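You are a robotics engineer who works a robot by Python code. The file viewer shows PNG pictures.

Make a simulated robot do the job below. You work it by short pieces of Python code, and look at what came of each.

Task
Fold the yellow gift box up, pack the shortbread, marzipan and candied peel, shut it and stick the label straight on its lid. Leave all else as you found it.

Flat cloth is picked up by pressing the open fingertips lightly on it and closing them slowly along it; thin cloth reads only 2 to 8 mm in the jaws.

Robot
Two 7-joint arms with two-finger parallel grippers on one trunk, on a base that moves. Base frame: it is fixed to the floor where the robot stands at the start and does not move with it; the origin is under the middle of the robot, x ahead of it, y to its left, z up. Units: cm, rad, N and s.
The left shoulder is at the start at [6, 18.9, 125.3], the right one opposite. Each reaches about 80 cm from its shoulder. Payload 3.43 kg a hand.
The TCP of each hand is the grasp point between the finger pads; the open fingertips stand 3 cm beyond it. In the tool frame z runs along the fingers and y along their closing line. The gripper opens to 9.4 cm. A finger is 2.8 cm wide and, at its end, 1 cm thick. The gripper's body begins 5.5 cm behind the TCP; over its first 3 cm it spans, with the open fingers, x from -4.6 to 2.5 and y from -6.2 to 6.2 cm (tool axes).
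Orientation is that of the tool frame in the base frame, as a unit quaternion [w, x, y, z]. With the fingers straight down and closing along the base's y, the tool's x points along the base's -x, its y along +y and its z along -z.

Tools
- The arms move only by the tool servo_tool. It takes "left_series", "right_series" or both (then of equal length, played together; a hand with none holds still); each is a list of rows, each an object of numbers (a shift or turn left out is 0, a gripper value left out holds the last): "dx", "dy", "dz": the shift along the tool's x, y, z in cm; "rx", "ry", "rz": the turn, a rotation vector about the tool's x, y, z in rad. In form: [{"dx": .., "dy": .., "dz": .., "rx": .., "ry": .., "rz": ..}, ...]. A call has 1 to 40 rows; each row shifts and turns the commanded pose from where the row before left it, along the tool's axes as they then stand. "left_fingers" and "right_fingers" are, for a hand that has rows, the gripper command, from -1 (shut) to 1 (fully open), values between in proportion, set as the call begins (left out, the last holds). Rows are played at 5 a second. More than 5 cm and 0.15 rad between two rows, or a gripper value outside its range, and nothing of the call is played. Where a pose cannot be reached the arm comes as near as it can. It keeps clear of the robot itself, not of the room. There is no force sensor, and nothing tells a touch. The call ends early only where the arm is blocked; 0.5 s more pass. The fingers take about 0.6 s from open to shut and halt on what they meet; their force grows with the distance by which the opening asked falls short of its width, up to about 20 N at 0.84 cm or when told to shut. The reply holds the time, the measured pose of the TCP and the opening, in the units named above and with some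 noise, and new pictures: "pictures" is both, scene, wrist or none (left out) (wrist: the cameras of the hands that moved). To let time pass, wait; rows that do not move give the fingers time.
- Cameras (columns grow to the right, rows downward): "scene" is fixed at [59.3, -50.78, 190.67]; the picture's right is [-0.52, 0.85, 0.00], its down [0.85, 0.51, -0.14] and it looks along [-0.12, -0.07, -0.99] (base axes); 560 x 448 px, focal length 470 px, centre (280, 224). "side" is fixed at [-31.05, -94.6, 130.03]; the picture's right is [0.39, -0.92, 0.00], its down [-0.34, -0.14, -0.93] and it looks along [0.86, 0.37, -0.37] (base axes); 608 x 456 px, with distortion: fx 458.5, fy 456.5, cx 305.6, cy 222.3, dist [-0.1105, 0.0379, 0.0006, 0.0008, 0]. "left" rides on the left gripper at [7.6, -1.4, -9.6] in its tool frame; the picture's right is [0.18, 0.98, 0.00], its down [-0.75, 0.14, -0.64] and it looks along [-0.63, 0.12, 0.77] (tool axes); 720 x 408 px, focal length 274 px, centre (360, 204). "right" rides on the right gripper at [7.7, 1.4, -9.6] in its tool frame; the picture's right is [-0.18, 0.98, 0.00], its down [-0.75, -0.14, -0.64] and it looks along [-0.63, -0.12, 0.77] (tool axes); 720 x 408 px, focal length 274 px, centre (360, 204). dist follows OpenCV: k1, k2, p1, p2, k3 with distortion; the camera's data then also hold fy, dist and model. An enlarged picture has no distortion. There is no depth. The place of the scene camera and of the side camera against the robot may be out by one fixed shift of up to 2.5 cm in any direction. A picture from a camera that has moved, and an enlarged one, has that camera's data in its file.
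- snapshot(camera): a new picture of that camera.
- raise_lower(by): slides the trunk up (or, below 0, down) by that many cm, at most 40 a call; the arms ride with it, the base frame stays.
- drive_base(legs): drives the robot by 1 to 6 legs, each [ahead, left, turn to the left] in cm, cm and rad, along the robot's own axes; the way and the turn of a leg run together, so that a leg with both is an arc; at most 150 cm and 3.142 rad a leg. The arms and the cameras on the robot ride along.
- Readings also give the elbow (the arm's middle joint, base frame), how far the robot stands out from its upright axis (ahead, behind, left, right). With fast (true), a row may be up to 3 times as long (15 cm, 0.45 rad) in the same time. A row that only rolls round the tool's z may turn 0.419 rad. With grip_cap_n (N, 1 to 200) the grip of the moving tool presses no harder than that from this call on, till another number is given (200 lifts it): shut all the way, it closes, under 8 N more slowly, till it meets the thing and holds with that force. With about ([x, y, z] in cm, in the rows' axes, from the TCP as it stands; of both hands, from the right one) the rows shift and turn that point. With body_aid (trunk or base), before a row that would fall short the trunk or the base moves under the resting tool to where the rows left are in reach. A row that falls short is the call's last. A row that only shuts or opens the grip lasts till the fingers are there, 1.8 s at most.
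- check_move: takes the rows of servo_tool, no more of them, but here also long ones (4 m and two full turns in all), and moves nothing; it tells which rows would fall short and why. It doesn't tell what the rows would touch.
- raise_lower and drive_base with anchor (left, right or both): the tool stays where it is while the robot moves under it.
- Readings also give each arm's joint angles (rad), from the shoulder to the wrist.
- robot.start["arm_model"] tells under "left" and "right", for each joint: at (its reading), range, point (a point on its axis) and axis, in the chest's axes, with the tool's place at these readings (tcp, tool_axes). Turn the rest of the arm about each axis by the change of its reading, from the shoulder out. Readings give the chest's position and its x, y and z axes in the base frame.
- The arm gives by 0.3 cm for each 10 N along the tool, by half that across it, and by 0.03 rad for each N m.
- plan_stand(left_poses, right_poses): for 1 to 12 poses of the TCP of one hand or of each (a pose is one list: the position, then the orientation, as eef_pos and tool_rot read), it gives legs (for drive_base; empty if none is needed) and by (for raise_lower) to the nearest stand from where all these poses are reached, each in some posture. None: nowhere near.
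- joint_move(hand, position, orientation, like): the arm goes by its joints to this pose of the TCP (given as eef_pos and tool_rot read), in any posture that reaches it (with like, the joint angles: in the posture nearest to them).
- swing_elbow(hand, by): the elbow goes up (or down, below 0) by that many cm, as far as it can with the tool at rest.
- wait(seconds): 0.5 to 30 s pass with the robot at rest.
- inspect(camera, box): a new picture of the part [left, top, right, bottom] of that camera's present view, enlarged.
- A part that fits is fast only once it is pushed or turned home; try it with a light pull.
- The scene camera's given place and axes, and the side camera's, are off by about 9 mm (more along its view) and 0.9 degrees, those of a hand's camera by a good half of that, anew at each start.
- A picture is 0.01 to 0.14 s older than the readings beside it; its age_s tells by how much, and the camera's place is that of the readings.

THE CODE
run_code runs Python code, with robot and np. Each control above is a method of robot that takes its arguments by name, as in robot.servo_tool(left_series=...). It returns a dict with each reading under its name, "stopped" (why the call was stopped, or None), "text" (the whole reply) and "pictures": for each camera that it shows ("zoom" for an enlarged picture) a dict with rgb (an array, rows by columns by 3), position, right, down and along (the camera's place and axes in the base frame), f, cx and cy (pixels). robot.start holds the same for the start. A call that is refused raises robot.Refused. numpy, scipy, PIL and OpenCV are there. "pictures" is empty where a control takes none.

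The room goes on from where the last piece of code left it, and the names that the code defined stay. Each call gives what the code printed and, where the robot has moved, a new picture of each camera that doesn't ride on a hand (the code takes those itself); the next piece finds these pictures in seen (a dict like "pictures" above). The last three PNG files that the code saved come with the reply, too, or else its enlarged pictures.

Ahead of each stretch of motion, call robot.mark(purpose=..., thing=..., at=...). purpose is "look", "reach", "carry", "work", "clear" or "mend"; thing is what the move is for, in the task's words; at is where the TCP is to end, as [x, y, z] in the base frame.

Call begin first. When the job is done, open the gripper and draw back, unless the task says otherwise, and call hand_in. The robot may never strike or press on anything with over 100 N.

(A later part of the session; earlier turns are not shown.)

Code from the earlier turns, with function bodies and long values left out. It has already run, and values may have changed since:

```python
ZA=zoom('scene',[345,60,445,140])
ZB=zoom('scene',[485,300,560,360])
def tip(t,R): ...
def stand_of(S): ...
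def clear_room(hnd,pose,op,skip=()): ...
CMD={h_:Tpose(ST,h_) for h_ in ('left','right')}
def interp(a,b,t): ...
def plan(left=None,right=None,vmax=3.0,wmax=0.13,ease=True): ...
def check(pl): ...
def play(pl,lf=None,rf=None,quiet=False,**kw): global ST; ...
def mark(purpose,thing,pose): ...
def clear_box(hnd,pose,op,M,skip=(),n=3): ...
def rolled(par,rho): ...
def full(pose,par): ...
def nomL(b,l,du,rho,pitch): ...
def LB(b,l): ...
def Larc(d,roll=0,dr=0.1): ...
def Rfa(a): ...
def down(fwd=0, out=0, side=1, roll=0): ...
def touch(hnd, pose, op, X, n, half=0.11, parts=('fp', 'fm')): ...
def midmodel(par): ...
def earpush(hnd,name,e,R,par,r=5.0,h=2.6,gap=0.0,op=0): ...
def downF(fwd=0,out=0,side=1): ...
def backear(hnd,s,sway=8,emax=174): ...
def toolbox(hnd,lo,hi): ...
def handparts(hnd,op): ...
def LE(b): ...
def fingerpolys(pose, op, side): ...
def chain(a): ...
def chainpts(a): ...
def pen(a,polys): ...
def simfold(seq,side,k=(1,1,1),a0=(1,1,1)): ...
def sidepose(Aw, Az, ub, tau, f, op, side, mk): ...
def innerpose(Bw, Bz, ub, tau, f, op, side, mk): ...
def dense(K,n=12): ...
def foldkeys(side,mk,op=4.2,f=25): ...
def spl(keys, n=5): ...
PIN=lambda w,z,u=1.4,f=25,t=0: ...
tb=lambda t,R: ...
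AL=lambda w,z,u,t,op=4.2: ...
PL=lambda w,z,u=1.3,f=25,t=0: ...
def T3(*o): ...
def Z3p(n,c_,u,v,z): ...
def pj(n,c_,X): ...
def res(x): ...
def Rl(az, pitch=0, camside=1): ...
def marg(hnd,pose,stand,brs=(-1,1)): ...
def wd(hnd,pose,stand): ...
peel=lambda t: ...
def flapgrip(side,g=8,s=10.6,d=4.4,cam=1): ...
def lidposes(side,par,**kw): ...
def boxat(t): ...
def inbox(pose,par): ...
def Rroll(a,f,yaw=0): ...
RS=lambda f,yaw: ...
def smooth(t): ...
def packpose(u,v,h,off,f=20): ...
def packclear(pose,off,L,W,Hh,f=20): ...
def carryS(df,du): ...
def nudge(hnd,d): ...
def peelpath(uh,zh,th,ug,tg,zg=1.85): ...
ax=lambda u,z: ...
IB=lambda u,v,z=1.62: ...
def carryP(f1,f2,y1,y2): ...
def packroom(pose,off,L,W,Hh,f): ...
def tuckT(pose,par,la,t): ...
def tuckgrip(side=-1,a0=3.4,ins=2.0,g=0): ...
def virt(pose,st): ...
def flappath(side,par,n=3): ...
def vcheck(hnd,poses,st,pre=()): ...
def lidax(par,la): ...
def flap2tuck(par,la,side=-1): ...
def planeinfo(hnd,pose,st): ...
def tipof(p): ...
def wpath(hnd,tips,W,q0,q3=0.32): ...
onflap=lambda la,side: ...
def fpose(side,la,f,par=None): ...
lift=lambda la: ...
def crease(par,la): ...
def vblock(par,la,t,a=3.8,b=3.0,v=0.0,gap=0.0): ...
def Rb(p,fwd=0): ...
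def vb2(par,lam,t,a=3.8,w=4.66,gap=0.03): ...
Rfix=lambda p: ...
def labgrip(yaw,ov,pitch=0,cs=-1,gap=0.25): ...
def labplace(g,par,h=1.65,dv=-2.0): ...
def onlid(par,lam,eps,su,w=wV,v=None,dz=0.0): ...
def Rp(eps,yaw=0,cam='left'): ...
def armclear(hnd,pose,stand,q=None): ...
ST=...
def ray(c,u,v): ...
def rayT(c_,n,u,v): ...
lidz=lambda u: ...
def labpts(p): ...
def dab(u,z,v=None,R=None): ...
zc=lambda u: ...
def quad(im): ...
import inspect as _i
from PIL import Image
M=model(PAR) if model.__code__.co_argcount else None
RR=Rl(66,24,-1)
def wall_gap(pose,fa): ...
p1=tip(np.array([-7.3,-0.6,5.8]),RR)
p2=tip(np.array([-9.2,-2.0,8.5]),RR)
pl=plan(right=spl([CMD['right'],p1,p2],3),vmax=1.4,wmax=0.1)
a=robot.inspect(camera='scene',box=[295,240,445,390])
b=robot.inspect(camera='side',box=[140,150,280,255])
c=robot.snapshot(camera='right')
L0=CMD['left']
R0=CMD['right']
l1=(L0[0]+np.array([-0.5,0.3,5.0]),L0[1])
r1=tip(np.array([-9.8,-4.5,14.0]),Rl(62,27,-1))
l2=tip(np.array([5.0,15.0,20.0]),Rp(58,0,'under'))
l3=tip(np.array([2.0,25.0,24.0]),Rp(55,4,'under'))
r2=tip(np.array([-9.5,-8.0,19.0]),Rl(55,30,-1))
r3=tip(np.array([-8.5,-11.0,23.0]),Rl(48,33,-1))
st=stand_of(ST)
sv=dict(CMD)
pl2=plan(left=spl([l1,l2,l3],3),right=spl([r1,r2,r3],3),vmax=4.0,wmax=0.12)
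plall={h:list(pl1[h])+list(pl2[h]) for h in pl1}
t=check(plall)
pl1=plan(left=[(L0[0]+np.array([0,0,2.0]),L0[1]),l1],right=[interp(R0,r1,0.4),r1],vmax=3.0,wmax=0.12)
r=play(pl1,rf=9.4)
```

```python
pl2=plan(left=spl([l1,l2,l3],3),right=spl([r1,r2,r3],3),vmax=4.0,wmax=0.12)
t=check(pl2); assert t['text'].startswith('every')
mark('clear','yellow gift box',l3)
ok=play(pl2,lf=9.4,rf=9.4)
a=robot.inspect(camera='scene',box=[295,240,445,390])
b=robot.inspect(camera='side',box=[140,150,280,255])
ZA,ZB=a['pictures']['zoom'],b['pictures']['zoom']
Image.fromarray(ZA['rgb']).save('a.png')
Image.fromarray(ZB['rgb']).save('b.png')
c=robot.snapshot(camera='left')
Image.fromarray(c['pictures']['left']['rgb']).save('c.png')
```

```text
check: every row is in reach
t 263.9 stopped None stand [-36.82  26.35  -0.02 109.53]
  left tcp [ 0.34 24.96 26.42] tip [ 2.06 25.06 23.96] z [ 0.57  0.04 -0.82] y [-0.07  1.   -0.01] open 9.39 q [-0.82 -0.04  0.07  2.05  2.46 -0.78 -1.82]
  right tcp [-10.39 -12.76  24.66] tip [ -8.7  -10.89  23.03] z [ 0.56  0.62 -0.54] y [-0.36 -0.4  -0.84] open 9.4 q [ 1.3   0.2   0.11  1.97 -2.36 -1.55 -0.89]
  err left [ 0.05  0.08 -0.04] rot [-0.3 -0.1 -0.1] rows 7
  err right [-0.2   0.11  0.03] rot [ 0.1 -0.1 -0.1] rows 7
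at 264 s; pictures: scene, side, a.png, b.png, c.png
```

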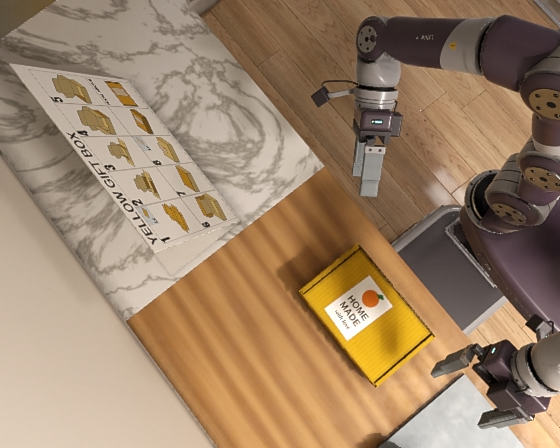

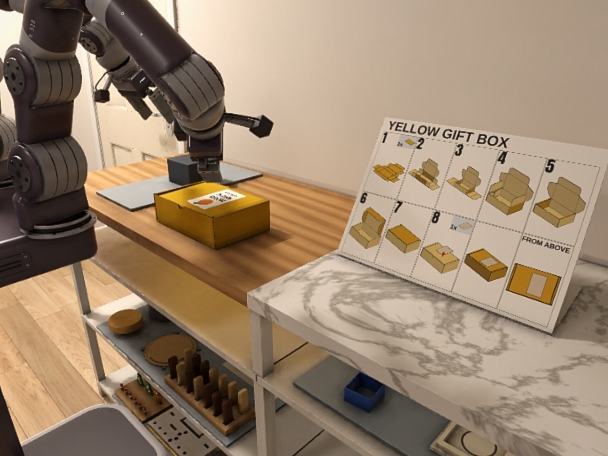

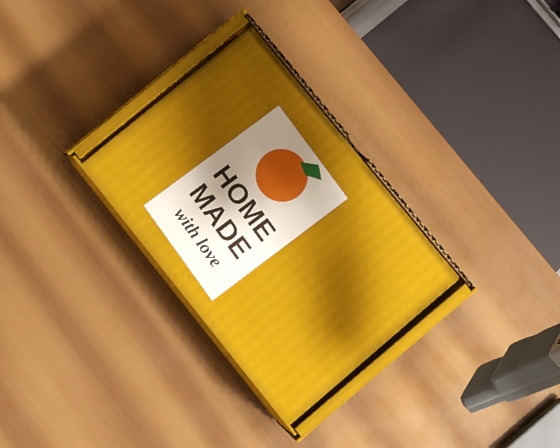

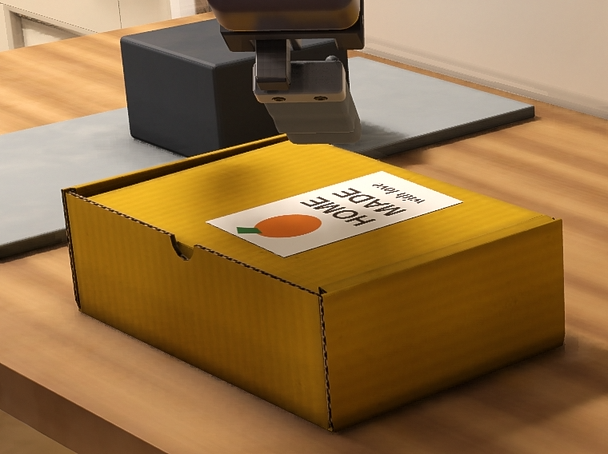

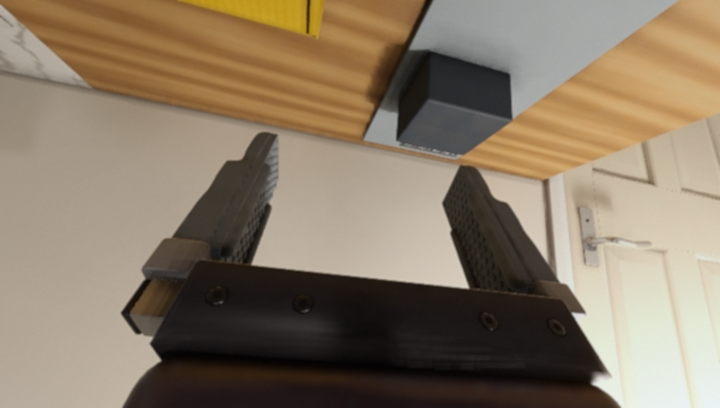

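```python
import cv2
def px2plane(c,u,v,z):
    d=np.array(c['along'])+ (u-c['cx'])/c['f']*np.array(c['right'])+(v-c['cy'])/c['f']*np.array(c['down'])
    p=np.array(c['position']); return p+d*(z-p[2])/d[2]
im=ZA['rgb'].astype(int)
white=((im.min(2)>165)).astype(np.uint8)
n,lab,stt,cen=cv2.connectedComponentsWithStats(white)
k=lab[200,160] if lab[200,160] else 1+stt[1:,4].argmax()
cn=max(cv2.findContours((lab==k).astype(np.uint8),cv2.RETR_EXTERNAL,cv2.CHAIN_APPROX_NONE)[0],key=len)[:,0,:]
print('cam z',ZA['position'])
zl=ZA['position'][2]-107
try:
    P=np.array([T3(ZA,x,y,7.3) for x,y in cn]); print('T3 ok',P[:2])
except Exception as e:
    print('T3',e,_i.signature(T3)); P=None
Q=np.array([px2plane(ZA,x,y,zl)[:2] for x,y in cn],np.float32)
rc=cv2.minAreaRect(Q); print('label',rc)
hsv=cv2.cvtColor(ZA['rgb'],cv2.COLOR_RGB2HSV)
yel=((hsv[...,0]>18)&(hsv[...,0]<32)&(hsv[...,1]>200)).astype(np.uint8)
yel=cv2.morphologyEx(yel,cv2.MORPH_CLOSE,np.ones((9,9),np.uint8))
cb=max(cv2.findContours(yel,cv2.RETR_EXTERNAL,cv2.CHAIN_APPROX_NONE)[0],key=cv2.contourArea)[:,0,:]
QB=np.array([px2plane(ZA,x,y,zl)[:2] for x,y in cb],np.float32)
rb=cv2.minAreaRect(QB); print('box',rb)
cd=robot.inspect(camera='side',box=[400,195,580,335]); Image.fromarray(cd['pictures']['zoom']['rgb']).save('c.png')
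ce=robot.inspect(camera='scene',box=[75,65,175,145]); Image.fromarray(ce['pictures']['zoom']['rgb']).save('d.png')
```

```text
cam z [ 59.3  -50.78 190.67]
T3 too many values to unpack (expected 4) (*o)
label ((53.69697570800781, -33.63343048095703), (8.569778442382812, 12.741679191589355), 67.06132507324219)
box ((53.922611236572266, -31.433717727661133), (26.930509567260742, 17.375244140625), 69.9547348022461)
at 264 s; pictures: c.png, d.png
```

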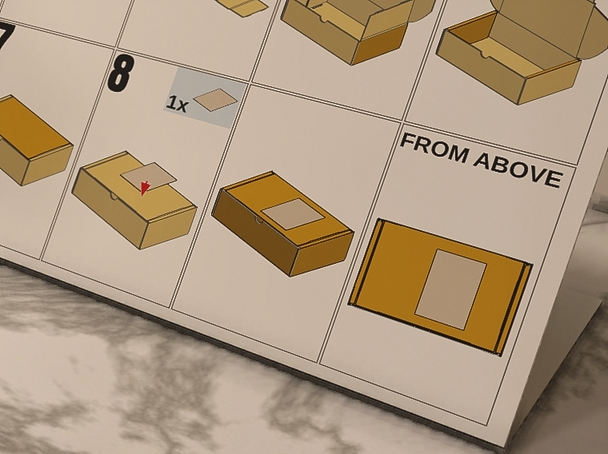

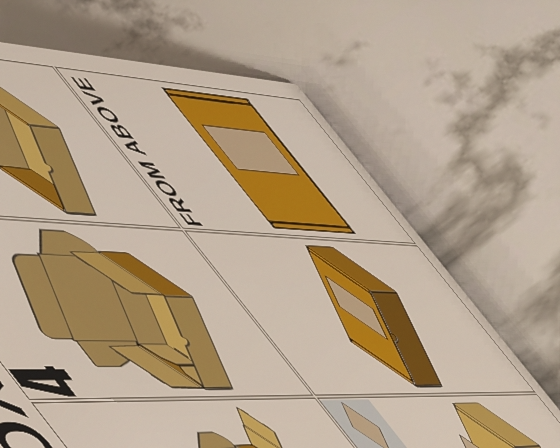

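Request:
hand_in()

```text
Handed in.
```

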